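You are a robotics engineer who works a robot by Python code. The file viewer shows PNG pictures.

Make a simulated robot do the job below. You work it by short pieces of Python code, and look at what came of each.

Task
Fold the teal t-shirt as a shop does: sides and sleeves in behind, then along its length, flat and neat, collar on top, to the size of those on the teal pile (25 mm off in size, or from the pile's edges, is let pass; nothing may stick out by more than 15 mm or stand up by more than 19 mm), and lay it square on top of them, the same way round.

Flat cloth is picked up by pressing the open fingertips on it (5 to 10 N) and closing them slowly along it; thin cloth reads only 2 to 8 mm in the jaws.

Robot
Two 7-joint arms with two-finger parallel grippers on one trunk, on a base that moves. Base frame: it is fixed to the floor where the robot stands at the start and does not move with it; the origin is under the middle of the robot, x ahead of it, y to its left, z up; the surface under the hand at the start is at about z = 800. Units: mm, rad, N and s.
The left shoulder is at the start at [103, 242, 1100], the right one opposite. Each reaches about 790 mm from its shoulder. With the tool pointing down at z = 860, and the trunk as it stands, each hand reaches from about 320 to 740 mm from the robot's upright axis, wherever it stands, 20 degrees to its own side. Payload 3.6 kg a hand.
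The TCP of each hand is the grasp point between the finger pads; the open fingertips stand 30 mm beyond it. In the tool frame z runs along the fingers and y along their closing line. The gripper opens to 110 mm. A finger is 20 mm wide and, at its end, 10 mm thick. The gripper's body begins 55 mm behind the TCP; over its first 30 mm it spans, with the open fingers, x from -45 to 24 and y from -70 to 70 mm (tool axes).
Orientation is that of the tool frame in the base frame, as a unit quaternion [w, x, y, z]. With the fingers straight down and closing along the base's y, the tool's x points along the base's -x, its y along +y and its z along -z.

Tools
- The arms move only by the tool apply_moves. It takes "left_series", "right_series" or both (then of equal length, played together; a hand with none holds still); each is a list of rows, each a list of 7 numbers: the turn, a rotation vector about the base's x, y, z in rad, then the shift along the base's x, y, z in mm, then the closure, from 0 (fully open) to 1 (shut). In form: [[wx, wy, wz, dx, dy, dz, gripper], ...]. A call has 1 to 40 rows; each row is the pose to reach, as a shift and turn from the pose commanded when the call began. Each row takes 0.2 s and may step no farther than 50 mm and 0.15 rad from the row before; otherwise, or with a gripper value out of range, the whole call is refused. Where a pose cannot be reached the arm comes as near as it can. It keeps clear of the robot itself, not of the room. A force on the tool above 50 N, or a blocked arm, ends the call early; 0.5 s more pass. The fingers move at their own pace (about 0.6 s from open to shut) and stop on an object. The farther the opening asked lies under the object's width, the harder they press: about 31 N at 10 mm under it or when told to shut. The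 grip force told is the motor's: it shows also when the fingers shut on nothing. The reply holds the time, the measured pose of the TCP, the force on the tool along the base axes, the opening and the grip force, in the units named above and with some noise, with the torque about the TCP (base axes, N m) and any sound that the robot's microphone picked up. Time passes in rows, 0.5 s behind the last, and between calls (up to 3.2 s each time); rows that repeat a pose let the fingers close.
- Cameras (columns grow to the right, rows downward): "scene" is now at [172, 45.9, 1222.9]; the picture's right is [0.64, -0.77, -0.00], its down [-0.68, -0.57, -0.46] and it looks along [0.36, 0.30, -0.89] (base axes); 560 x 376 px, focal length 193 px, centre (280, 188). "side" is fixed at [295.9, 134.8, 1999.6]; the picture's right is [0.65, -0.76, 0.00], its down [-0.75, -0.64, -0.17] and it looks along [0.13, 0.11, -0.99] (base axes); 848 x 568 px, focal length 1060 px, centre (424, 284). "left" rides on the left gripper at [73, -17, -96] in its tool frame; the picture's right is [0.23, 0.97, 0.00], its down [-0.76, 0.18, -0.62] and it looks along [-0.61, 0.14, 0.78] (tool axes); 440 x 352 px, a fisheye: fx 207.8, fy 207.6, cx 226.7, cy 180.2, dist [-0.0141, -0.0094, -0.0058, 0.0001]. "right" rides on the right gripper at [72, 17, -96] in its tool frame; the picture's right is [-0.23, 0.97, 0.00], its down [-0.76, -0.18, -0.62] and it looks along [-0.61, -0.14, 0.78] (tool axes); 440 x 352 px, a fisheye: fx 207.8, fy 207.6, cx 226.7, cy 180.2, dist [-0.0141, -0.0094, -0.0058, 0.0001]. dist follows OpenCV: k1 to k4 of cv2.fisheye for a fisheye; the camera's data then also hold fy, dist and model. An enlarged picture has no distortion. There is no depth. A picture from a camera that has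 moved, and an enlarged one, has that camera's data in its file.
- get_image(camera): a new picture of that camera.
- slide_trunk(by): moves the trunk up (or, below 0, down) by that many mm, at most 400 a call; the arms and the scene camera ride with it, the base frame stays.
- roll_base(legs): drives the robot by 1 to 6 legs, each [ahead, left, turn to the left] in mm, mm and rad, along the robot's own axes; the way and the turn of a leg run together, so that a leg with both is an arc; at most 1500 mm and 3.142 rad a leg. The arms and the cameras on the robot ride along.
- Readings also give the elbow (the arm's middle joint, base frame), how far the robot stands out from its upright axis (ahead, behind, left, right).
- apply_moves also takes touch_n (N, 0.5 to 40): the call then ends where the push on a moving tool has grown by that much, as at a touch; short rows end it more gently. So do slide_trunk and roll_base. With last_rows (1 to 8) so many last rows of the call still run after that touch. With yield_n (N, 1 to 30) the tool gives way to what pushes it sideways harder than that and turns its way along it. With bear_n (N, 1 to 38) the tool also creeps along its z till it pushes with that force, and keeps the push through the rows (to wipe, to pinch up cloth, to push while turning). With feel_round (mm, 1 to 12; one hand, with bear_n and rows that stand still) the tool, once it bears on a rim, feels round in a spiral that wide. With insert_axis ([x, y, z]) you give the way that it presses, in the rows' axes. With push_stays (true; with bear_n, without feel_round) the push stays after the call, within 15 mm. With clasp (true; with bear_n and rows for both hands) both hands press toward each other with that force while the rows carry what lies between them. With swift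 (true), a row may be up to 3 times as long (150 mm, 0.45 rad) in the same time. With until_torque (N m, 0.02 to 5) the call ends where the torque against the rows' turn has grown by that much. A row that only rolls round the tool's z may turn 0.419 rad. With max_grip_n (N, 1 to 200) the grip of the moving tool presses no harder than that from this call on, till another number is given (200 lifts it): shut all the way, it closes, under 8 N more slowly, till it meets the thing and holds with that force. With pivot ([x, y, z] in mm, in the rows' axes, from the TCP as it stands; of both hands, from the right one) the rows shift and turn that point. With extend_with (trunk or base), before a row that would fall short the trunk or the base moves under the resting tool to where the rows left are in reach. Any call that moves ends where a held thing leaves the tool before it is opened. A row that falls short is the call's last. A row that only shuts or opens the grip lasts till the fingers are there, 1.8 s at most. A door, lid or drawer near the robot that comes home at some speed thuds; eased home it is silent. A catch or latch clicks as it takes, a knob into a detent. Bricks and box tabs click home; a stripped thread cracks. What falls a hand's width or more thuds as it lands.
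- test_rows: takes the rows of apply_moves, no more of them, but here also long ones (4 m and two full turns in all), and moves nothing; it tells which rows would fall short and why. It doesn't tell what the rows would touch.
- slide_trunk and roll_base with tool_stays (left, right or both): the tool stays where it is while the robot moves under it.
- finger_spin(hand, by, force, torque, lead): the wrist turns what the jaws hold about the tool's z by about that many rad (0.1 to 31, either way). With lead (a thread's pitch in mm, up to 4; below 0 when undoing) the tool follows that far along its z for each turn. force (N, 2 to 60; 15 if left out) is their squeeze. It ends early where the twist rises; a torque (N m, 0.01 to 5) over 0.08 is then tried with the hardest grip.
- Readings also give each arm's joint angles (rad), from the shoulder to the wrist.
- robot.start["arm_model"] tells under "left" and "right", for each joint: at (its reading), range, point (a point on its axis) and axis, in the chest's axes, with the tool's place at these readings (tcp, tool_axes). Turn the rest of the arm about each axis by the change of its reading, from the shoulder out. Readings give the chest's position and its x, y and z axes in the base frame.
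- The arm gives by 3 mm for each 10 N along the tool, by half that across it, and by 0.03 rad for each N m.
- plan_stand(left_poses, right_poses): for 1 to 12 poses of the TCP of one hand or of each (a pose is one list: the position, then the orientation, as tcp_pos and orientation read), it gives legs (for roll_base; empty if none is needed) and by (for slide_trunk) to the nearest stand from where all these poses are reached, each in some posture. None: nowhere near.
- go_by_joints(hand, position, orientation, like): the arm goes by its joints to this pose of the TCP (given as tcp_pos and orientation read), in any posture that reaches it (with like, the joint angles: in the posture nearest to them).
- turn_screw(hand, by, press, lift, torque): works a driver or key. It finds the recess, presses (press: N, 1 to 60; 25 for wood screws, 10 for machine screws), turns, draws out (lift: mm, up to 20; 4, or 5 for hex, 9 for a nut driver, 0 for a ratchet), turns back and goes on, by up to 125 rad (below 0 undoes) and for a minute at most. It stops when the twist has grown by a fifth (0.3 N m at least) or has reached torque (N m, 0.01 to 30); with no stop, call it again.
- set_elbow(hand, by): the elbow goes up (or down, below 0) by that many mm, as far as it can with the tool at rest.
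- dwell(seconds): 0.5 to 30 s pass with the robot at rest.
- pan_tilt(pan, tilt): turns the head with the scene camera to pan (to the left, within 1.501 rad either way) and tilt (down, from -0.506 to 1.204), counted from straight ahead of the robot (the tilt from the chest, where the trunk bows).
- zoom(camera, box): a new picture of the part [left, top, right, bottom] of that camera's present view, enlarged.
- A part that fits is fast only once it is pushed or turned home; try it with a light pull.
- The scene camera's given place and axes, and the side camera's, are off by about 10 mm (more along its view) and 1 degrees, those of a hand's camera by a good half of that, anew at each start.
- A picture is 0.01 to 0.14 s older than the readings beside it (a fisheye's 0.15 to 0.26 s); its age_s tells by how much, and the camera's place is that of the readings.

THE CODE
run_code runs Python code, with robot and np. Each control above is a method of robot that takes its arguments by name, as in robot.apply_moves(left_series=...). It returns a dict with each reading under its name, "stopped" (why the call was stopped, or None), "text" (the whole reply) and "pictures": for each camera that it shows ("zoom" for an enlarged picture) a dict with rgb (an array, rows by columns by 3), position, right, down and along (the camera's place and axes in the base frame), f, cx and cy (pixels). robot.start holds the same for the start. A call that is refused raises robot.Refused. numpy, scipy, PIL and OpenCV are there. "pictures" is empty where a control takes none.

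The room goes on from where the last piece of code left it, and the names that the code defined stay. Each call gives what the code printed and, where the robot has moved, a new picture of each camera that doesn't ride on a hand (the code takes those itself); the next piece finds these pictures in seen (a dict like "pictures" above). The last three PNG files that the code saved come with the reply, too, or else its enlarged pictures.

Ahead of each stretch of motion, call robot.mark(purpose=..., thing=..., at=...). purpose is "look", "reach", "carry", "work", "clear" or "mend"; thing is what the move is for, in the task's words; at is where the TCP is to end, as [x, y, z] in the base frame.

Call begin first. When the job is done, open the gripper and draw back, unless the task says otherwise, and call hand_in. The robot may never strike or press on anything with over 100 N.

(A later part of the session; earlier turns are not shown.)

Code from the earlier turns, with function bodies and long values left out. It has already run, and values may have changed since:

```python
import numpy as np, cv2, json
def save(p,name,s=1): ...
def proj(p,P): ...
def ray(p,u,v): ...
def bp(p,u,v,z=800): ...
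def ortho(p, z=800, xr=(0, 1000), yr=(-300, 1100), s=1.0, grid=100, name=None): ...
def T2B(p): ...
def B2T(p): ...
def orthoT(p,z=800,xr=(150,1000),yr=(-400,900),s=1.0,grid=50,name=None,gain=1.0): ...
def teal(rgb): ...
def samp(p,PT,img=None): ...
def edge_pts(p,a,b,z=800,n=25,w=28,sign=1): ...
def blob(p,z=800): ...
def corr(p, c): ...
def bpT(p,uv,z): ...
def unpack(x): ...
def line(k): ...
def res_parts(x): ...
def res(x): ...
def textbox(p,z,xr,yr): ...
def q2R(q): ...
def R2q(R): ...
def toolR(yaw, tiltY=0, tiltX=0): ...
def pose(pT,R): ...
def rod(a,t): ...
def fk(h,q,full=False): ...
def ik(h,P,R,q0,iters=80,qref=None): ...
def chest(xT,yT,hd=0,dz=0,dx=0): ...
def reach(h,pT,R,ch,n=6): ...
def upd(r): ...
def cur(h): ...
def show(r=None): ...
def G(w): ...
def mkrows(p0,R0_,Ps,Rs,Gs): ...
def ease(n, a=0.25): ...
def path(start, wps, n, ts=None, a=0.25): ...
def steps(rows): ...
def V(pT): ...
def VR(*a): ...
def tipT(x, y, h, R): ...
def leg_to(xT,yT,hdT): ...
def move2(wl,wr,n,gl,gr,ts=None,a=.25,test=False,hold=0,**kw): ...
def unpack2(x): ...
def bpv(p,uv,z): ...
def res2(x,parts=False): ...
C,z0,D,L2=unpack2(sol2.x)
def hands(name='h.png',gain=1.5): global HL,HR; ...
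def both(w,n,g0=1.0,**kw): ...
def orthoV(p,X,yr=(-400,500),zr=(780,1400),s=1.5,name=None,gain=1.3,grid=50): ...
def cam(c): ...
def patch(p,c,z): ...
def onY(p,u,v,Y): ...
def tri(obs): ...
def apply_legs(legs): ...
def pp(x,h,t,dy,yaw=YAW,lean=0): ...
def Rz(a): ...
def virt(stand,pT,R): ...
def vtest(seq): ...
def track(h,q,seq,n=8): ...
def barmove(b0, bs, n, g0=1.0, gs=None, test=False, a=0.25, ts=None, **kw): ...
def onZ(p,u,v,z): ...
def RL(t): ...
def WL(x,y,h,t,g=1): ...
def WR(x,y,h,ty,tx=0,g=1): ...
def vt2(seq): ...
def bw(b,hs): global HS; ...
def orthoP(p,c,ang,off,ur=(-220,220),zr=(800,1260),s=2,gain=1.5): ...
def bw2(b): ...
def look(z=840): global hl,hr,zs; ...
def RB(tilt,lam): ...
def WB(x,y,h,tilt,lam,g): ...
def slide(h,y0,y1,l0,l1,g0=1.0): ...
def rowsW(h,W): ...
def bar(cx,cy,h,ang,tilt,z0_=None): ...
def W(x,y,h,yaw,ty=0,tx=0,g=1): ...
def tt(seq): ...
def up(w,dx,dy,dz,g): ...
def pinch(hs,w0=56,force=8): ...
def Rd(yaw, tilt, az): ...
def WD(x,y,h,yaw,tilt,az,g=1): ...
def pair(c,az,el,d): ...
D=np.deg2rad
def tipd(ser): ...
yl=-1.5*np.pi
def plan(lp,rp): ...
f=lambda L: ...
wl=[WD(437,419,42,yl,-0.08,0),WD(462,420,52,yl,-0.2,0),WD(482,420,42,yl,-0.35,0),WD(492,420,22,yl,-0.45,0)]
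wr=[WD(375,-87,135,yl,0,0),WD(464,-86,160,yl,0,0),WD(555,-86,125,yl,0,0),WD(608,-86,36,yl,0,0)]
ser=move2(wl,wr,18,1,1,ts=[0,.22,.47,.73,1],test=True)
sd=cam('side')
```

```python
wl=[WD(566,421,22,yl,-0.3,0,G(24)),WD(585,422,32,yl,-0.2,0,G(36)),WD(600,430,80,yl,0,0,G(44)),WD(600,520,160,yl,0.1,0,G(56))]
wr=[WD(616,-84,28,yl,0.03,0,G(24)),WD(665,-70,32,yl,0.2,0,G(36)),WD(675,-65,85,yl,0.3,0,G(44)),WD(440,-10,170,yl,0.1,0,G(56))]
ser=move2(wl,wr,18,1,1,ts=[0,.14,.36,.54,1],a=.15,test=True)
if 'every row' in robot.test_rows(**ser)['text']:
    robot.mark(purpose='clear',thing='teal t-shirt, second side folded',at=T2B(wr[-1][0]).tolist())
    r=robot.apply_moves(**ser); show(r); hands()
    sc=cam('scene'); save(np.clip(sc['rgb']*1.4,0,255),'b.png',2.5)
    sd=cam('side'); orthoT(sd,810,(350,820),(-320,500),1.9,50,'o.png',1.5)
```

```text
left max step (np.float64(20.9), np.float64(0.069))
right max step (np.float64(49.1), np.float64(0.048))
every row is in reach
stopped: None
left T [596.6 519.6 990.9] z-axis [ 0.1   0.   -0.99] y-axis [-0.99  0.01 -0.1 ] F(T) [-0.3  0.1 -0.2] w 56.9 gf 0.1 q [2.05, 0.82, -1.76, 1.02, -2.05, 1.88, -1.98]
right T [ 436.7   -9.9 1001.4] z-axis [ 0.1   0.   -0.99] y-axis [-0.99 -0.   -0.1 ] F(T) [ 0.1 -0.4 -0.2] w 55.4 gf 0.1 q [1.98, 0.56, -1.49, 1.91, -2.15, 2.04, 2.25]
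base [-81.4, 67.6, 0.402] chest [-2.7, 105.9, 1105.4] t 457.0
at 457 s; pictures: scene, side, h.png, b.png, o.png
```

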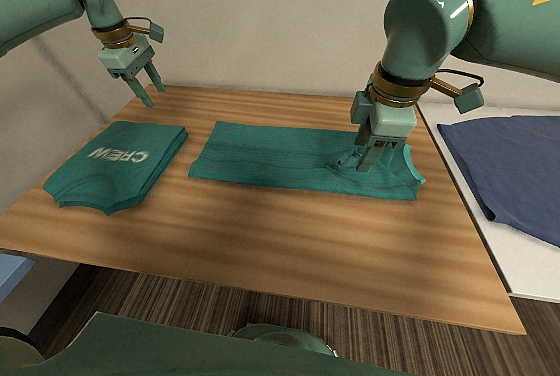

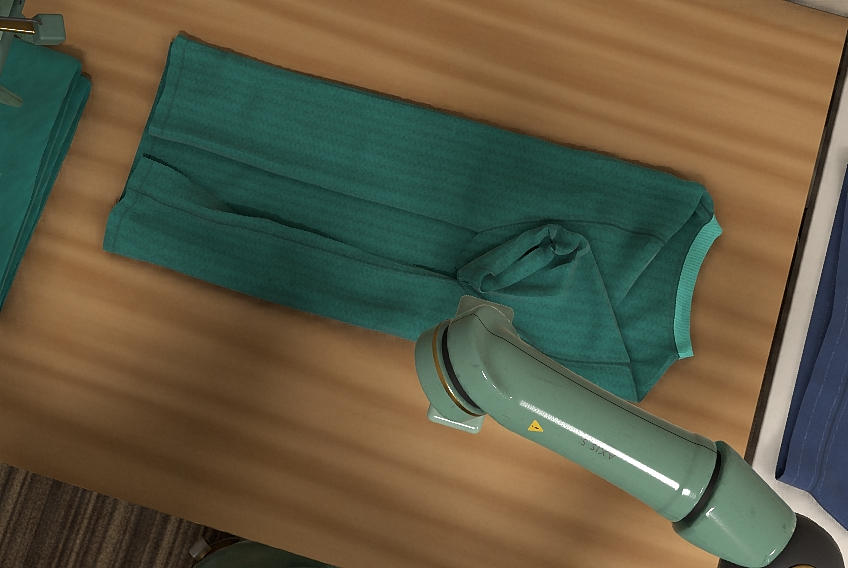

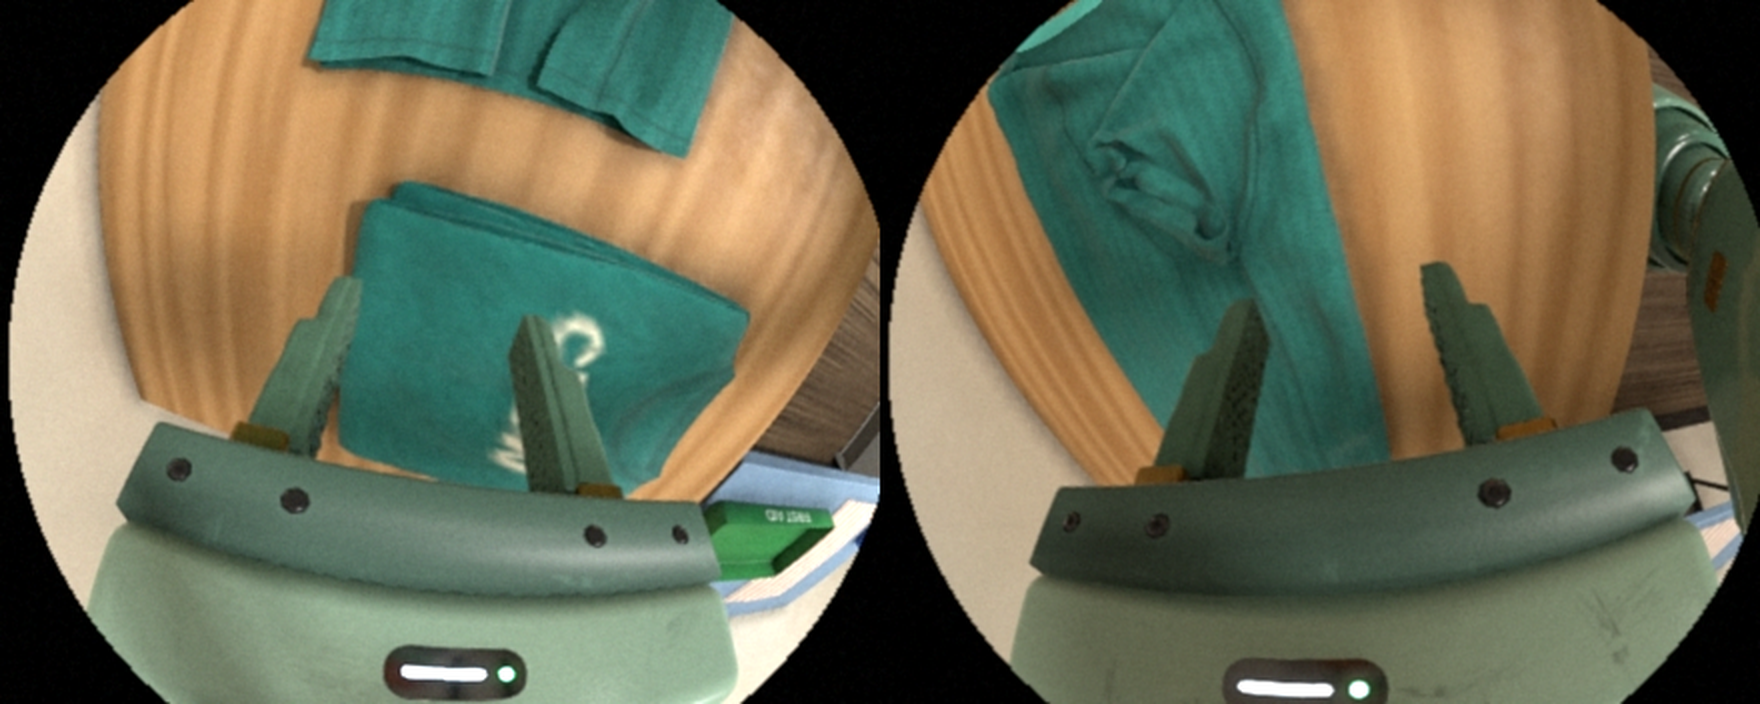

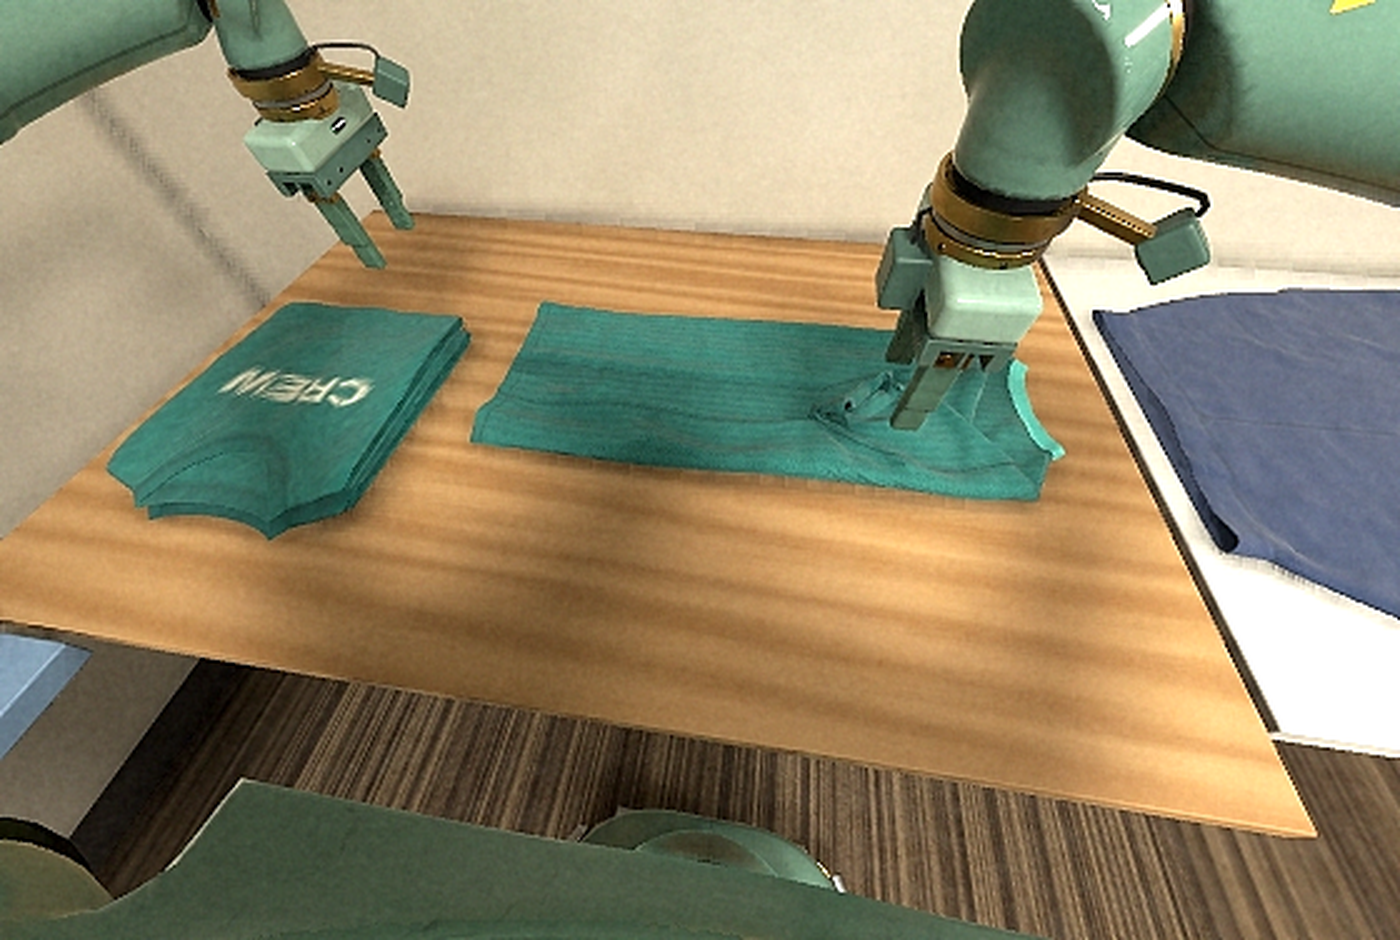

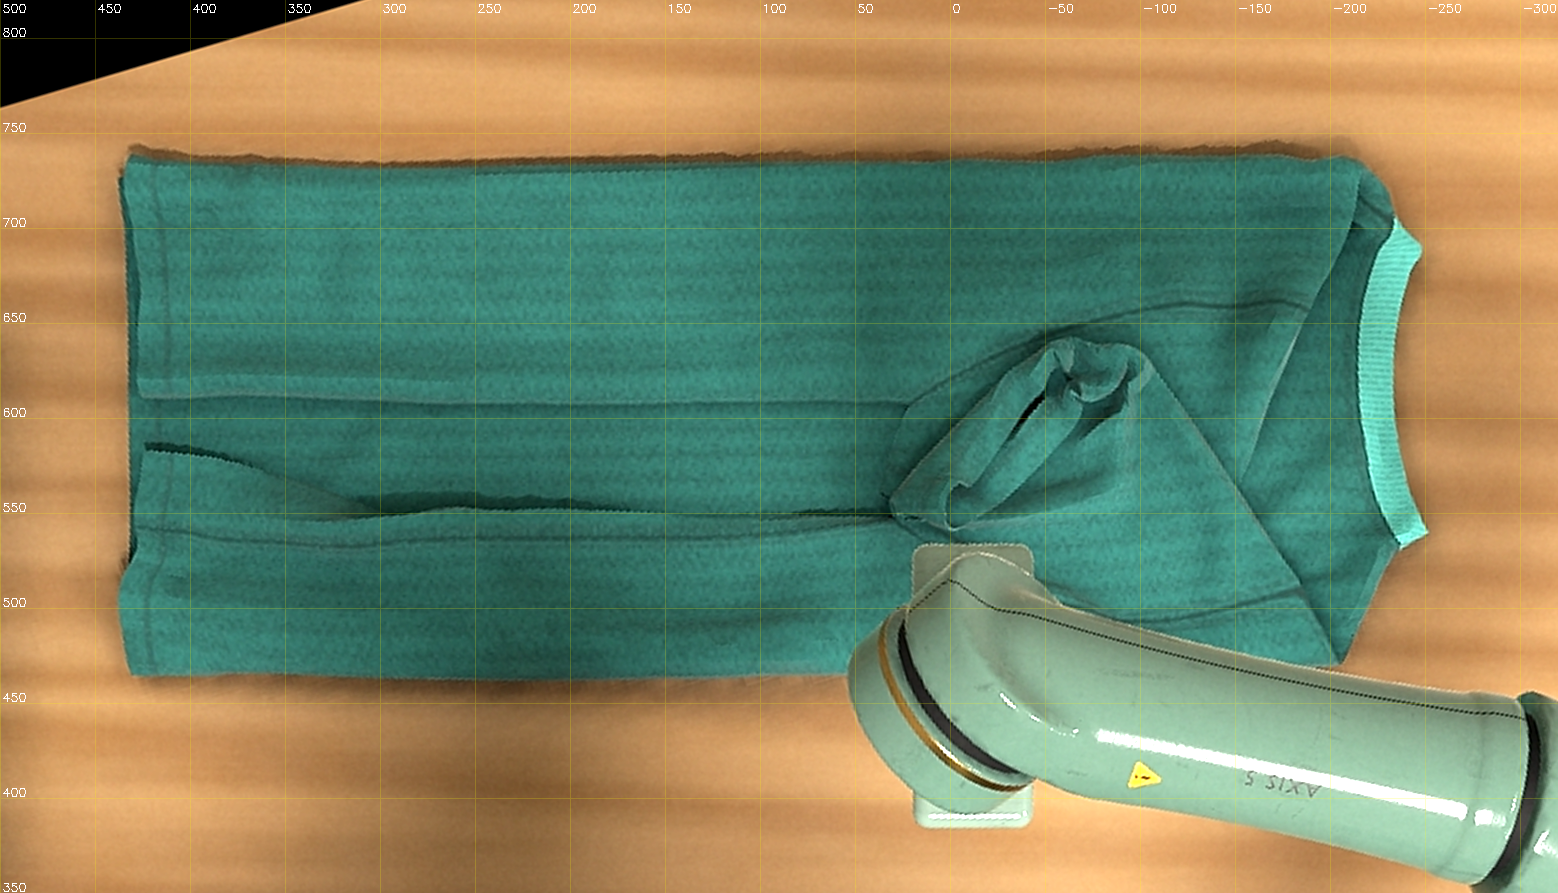

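```python
zd=corr(robot.zoom(camera='side',box=[440,200,620,320])['pictures']['zoom'],C['side']); save(np.clip(zd['rgb']*1.9,0,255),'a.png',2)
zs=corr(robot.zoom(camera='scene',box=[310,130,400,190])['pictures']['zoom'],C['scene']); save(np.clip(zs['rgb']*1.7,0,255),'z.png',2)
zr=corr(robot.zoom(camera='right',box=[70,30,210,150])['pictures']['zoom'],C['right']); save(np.clip(zr['rgb']*1.9,0,255),'b.png',2)
print(zd['rgb'].shape,zs['rgb'].shape,zr['rgb'].shape)
```

```text
(568, 848, 3) (376, 560, 3) (440, 440, 3)
at 457 s; pictures: a.png, z.png, b.png
```

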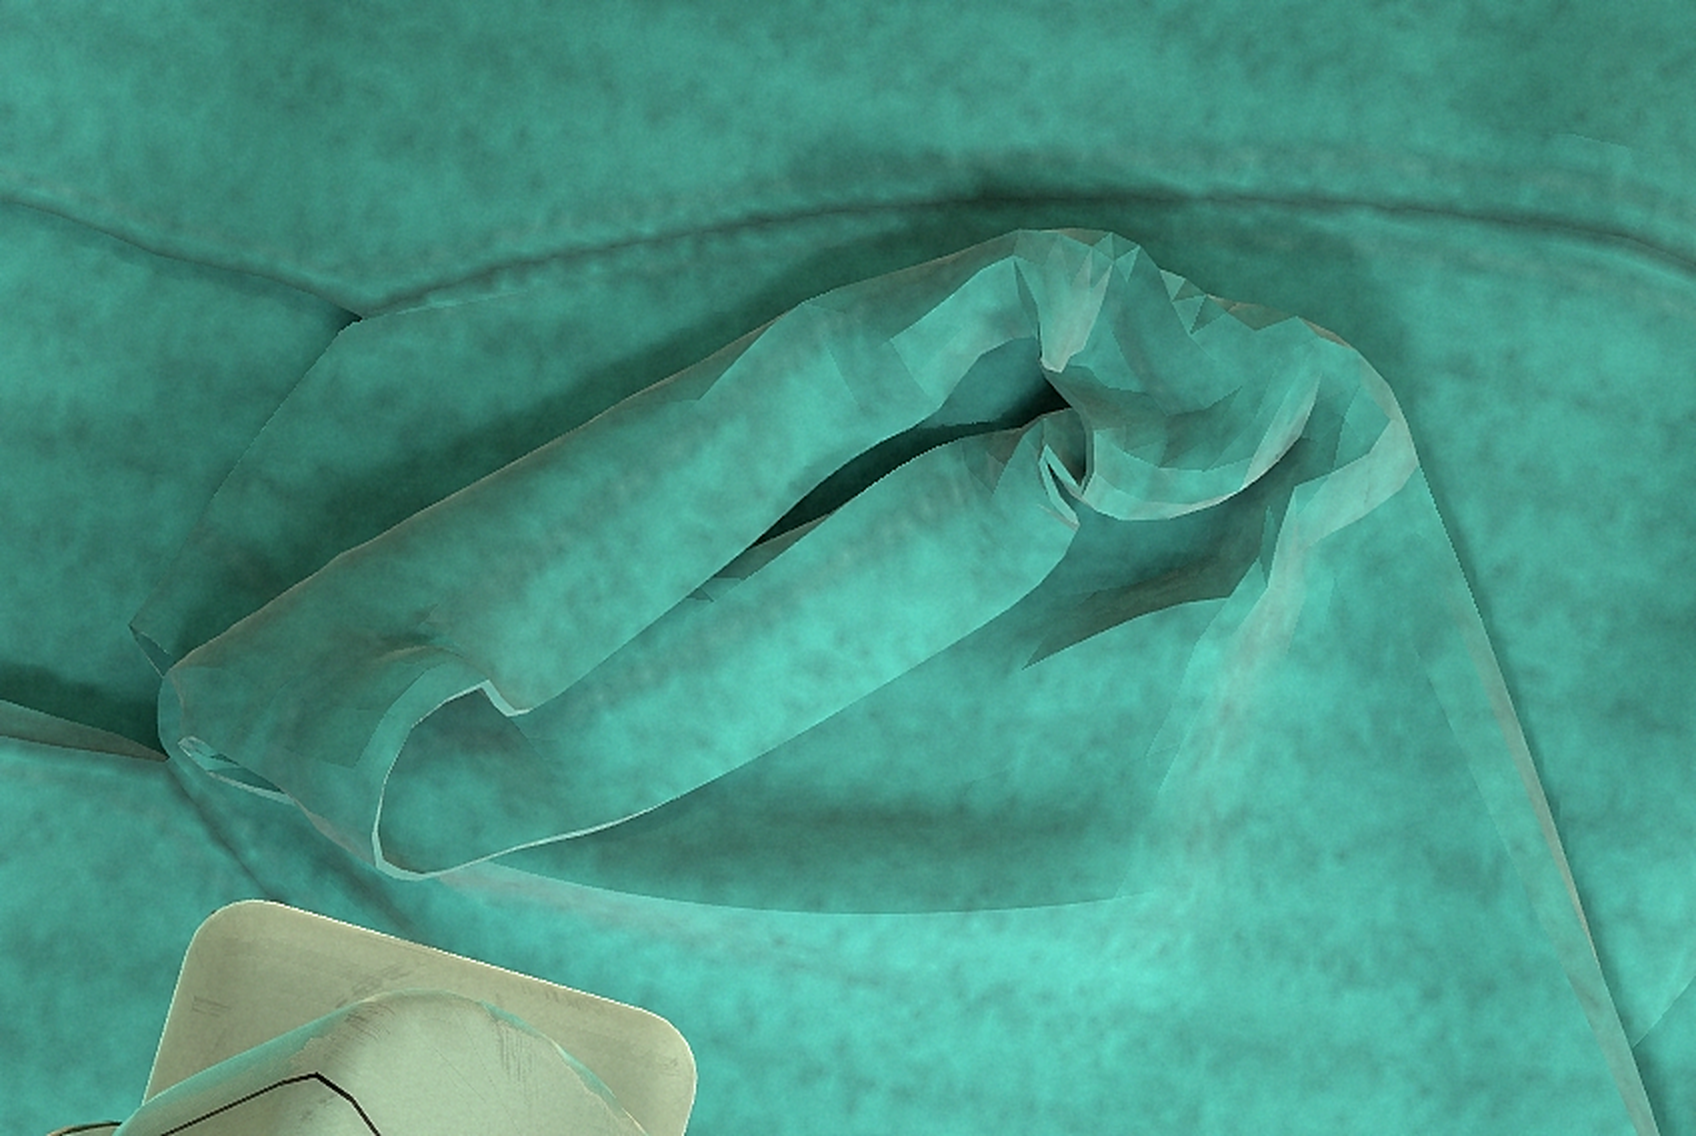

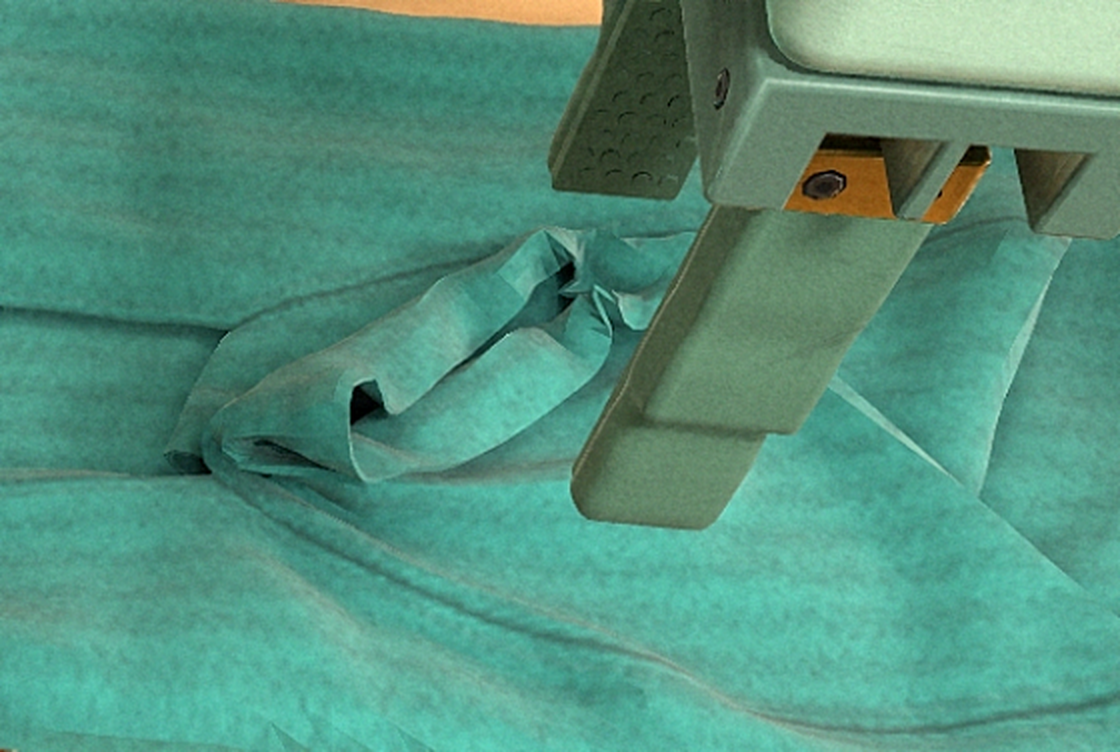

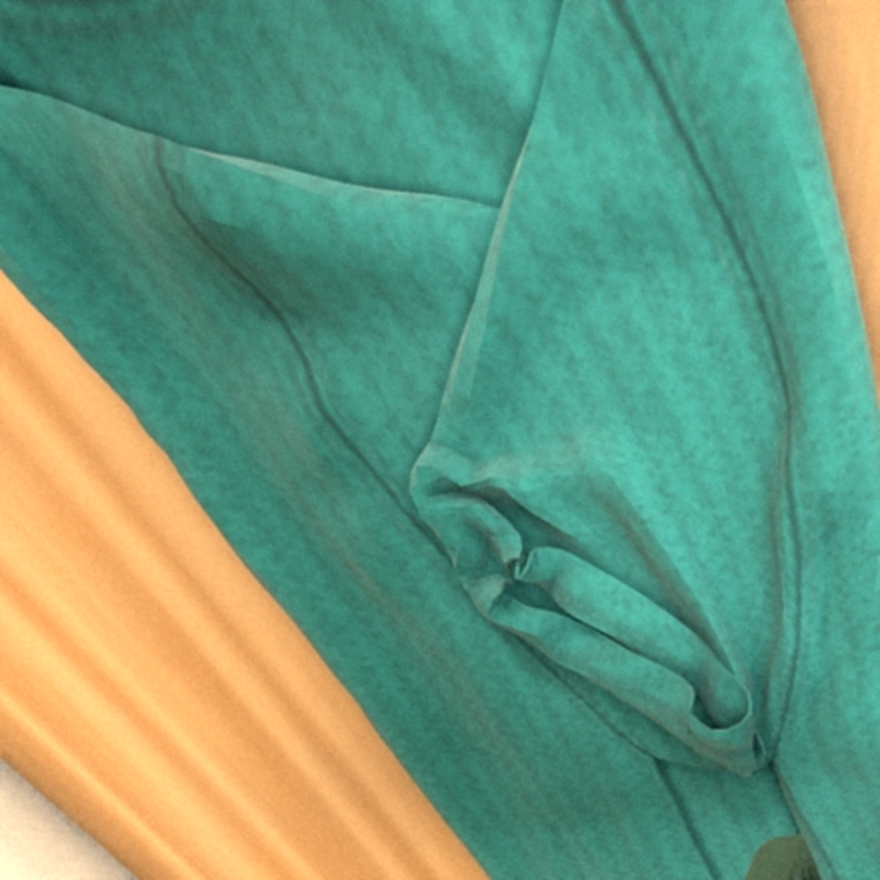

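```python
T2=lambda *o: tri([(p,u/2,v/2) for p,u,v in o])
print('cuff corner',T2((zd,385,868),(zs,362,478)),T2((zd,385,868),(zs,362,478),(zr,748,718)))
print('notch top',T2((zd,485,683),(zs,372,380)),'notch low',T2((zd,518,713),(zs,392,413)))
print('underarm',T2((zd,168,758),(zs,208,474)),T2((zd,168,758),(zr,775,762)))
print('W underarm',T2((zd,360,318),(zs,228,331)))
print('top of roll',T2((zd,1015,258),(zs,545,232)),T2((zd,805,305),(zs,435,283)))
print('tip',T2((zd,1078,522),(zs,610,338)),T2((zd,1047,450),(zs,597,290)),T2((zd,1047,450),(zr,522,562)))
print('corner at right',T2((zd,1415,465),(zr,430,445)))
print('sleeve edge crossing',T2((zd,1632,1045),(zs,978,495),(zr,498,207)))
orthoT(zd,830,(520,680),(-130,60),6,10,'o.png',1.9);
```

```text
cuff corner (array([538.3,  -1.2, 826.3]), np.float64(1.0)) (array([537.7,   0. , 829.8]), np.float64(2.7))
notch top (array([562.7,  -4.5, 833. ]), np.float64(1.0)) notch low (array([561.7, -10.4, 824.3]), np.float64(0.0))
underarm (array([546.7,  29.6, 812.8]), np.float64(0.9)) (array([546. ,  29.5, 809.9]), np.float64(1.2))
W underarm (array([608.6,  22.5, 800.8]), np.float64(0.9))
top of roll (array([633.7, -52.5, 821.4]), np.float64(0.5)) (array([624.1, -28.9, 809.4]), np.float64(1.6))
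tip (array([606.4, -68.9, 813. ]), np.float64(0.7)) (array([611.3, -62.5, 823.9]), np.float64(0.4)) (array([615.1, -65.3, 808.5]), np.float64(1.6))
corner at right (array([ 625.3, -107.3,  810.3]), np.float64(0.0))
sleeve edge crossing (array([ 562.9, -150.3,  813.4]), np.float64(2.5))
at 457 s; pictures: o.png
```

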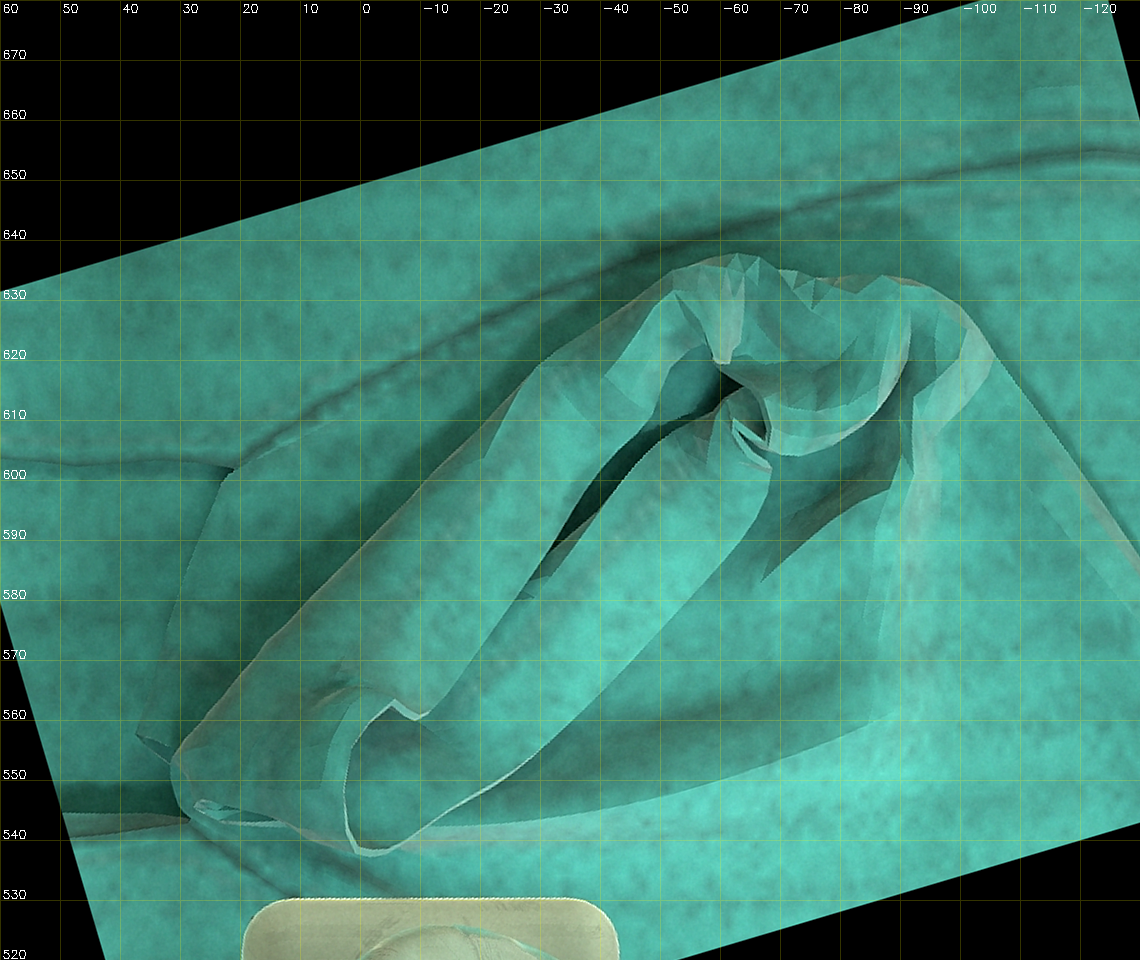

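```python
az=D(38); dv=np.array([np.cos(az),np.sin(az)]); c0=np.array([578,-43.]); ys=-np.pi+az
P=lambda s,h,t,yaw=ys: WD(*(c0+s*dv),h,yaw,t,az,G(52))
wr=[P(-45,70,0,ys-0.35),P(-30,22,0),P(-18,13,0)]
ser=move2(None,wr,20,G(56),G(56),ts=[0,.7,.9,1],a=.2,test=True)
wr2=[P(30,13,0.05),P(80,14,0.2),P(100,22,0.28),P(105,70,0.35)]
print(robot.test_rows(**rowsW('right',wr+wr2))['text'])
if 'every row' in robot.test_rows(**ser)['text']:
    robot.mark(purpose='mend',thing='rolled-back cuff of the teal t-shirt',at=T2B(wr2[2][0]).tolist())
    r=robot.apply_moves(**ser); show(r); hands()
```

```text
right max step (np.float64(16.4), np.float64(0.157))
every row is in reach
every row is in reach
Traceback (most recent call last):
  File "code160", line 9, in <module>
    r=robot.apply_moves(**ser); show(r); hands()
Refused: row 4 steps farther than a row can; nothing moved
at 457 s; pictures: scene, side
```

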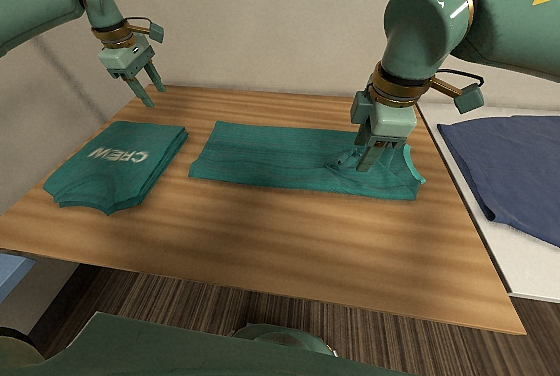

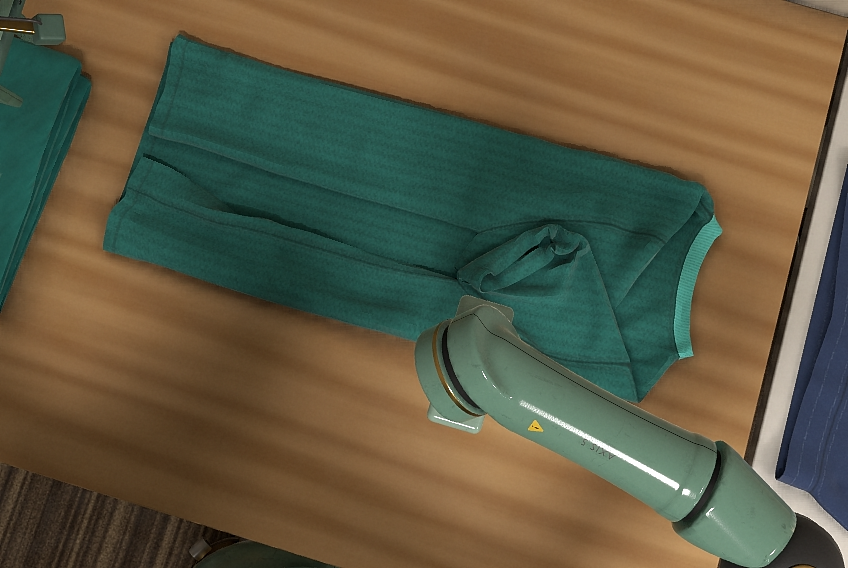

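```python
ser=move2(None,wr,23,G(56),G(56),ts=[0,.72,.91,1],a=.18,test=True)
r=robot.apply_moves(**ser); show(r); hands()
zs=corr(robot.zoom(camera='scene',box=[310,130,400,190])['pictures']['zoom'],C['scene']); save(np.clip(zs['rgb']*1.7,0,255),'z.png',2)
```

```text
right max step (np.float64(15.2), np.float64(0.13))
every row is in reach
stopped: None
left T [596.5 519.4 990.8] z-axis [ 0.1   0.   -0.99] y-axis [-0.99  0.01 -0.1 ] F(T) [-0.1  0.1 -0.2] w 56.9 gf 0.0 q [2.05, 0.82, -1.76, 1.02, -2.05, 1.88, -1.98]
right T [563.8 -54.2 843.8] z-axis [-0. -0. -1.] y-axis [ 0.61 -0.79  0.  ] F(T) [-0.1 -0.3 -0.1] w 52.3 gf 0.0 q [1.83, 0.41, -1.84, 1.26, -1.94, 1.59, -0.29]
base [-81.5, 67.6, 0.402] chest [-2.8, 105.9, 1105.4] t 461.9
at 462 s; pictures: scene, side, h.png, z.png
```

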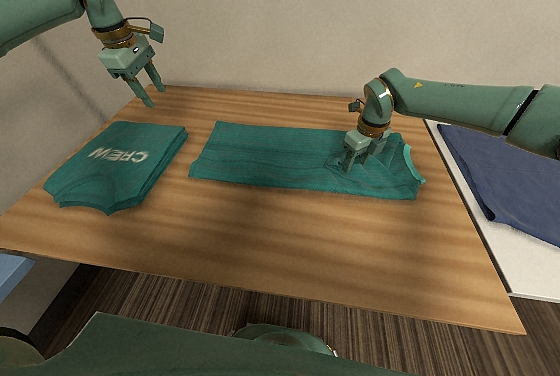

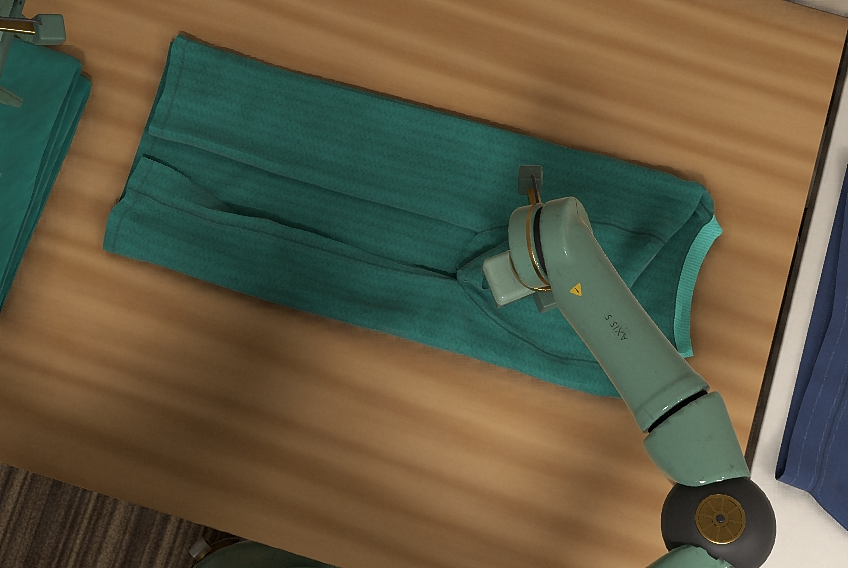

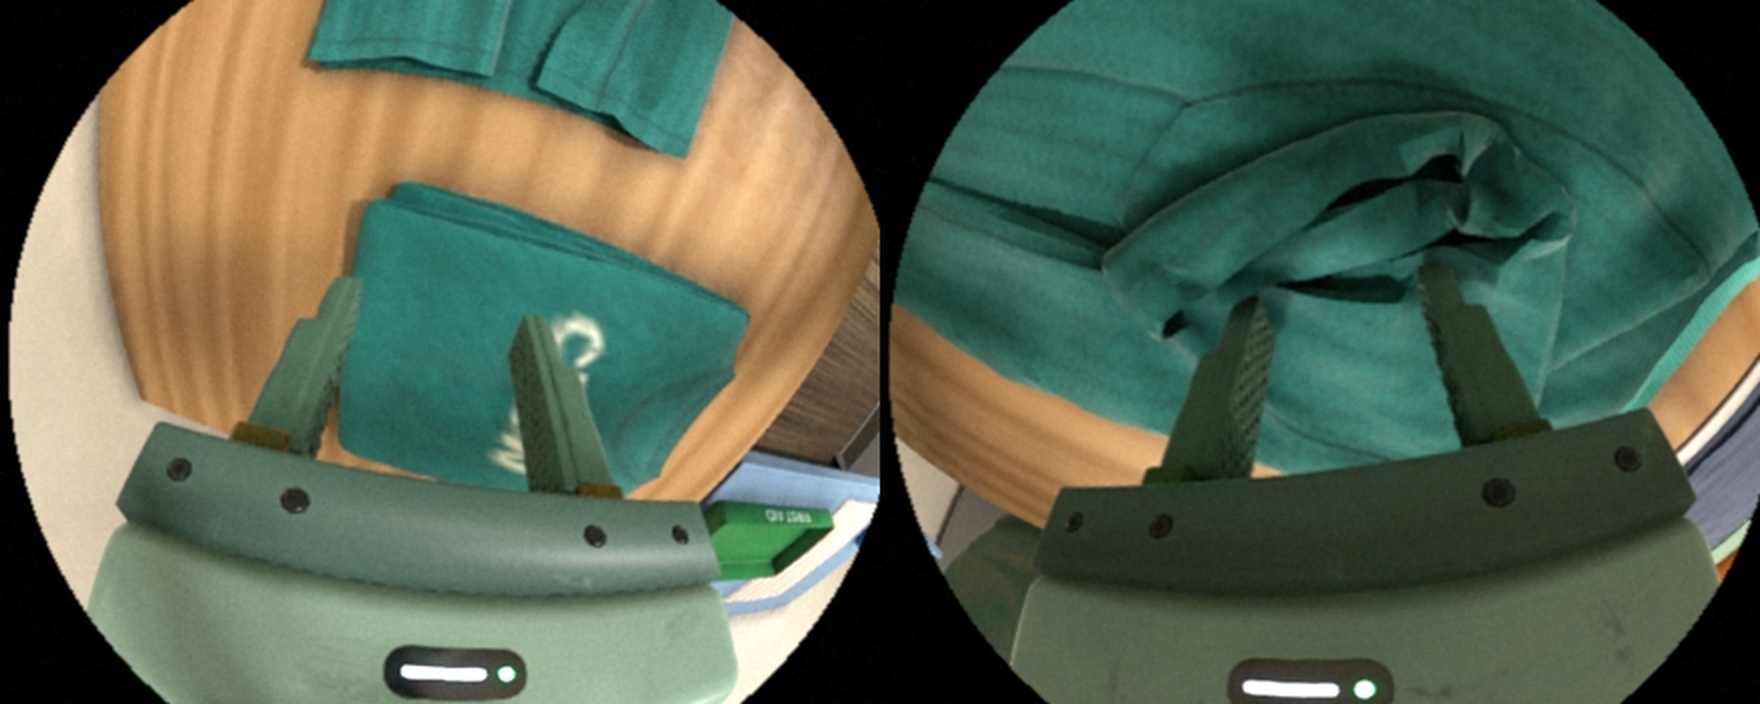

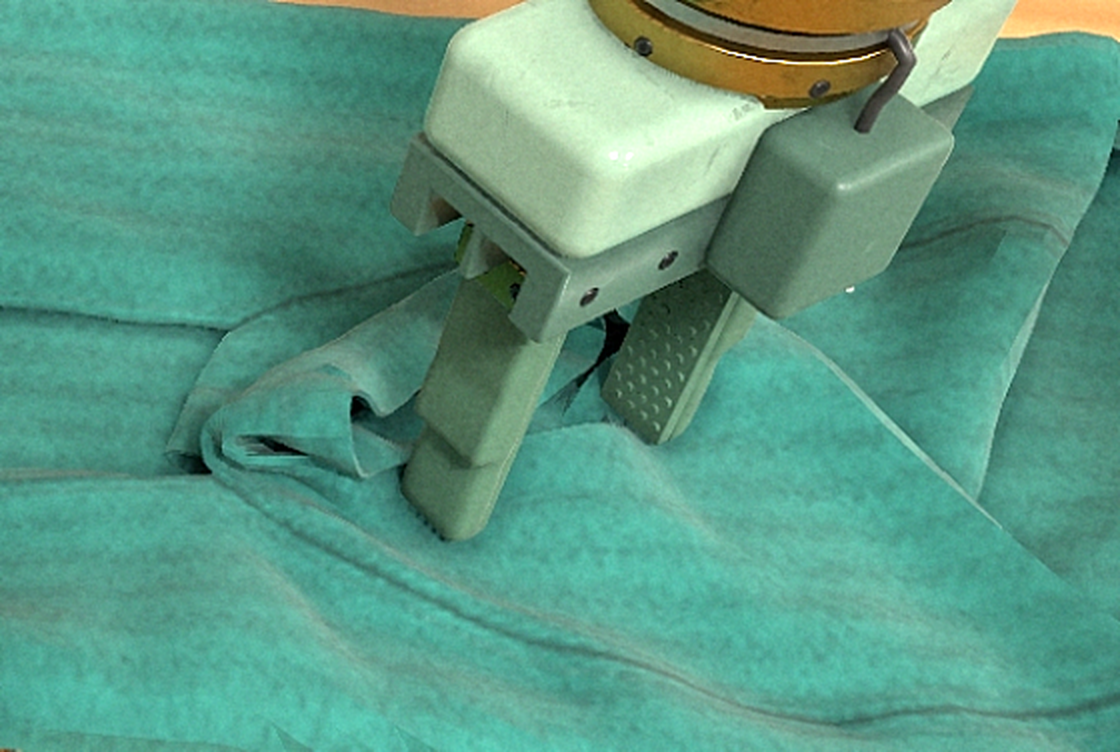

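```python
wr2=[P(10,15,0.02),P(45,16,0.1),P(80,16,0.2),P(98,26,0.28),P(100,85,0.35)]
ser=move2(None,wr2,14,G(52),G(52),a=.2,test=True)
r=robot.apply_moves(**ser); show(r); hands()
zs=corr(robot.zoom(camera='scene',box=[300,115,435,205])['pictures']['zoom'],C['scene']); save(np.clip(zs['rgb']*1.7,0,255),'z.png',2)
sd=cam('side'); orthoT(sd,810,(350,820),(-320,500),1.9,50,'o.png',1.5);
```

```text
right max step (np.float64(16.2), np.float64(0.048))
every row is in reach
stopped: None
left T [596.5 519.5 990.7] z-axis [ 0.1   0.   -0.99] y-axis [-0.99  0.01 -0.1 ] F(T) [0.  0.  0.1] w 56.9 gf 0.0 q [2.05, 0.82, -1.76, 1.02, -2.05, 1.88, -1.98]
right T [649.4  12.5 914.4] z-axis [ 0.27  0.21 -0.94] y-axis [ 0.62 -0.79 -0.  ] F(T) [-0.3 -0.4 -0.1] w 52.3 gf 0.1 q [1.84, 0.27, -1.67, 1.01, -1.91, 1.38, -0.31]
base [-81.5, 67.6, 0.402] chest [-2.8, 106.0, 1105.4] t 465.1
at 465 s; pictures: scene, side, h.png, z.png, o.png
```

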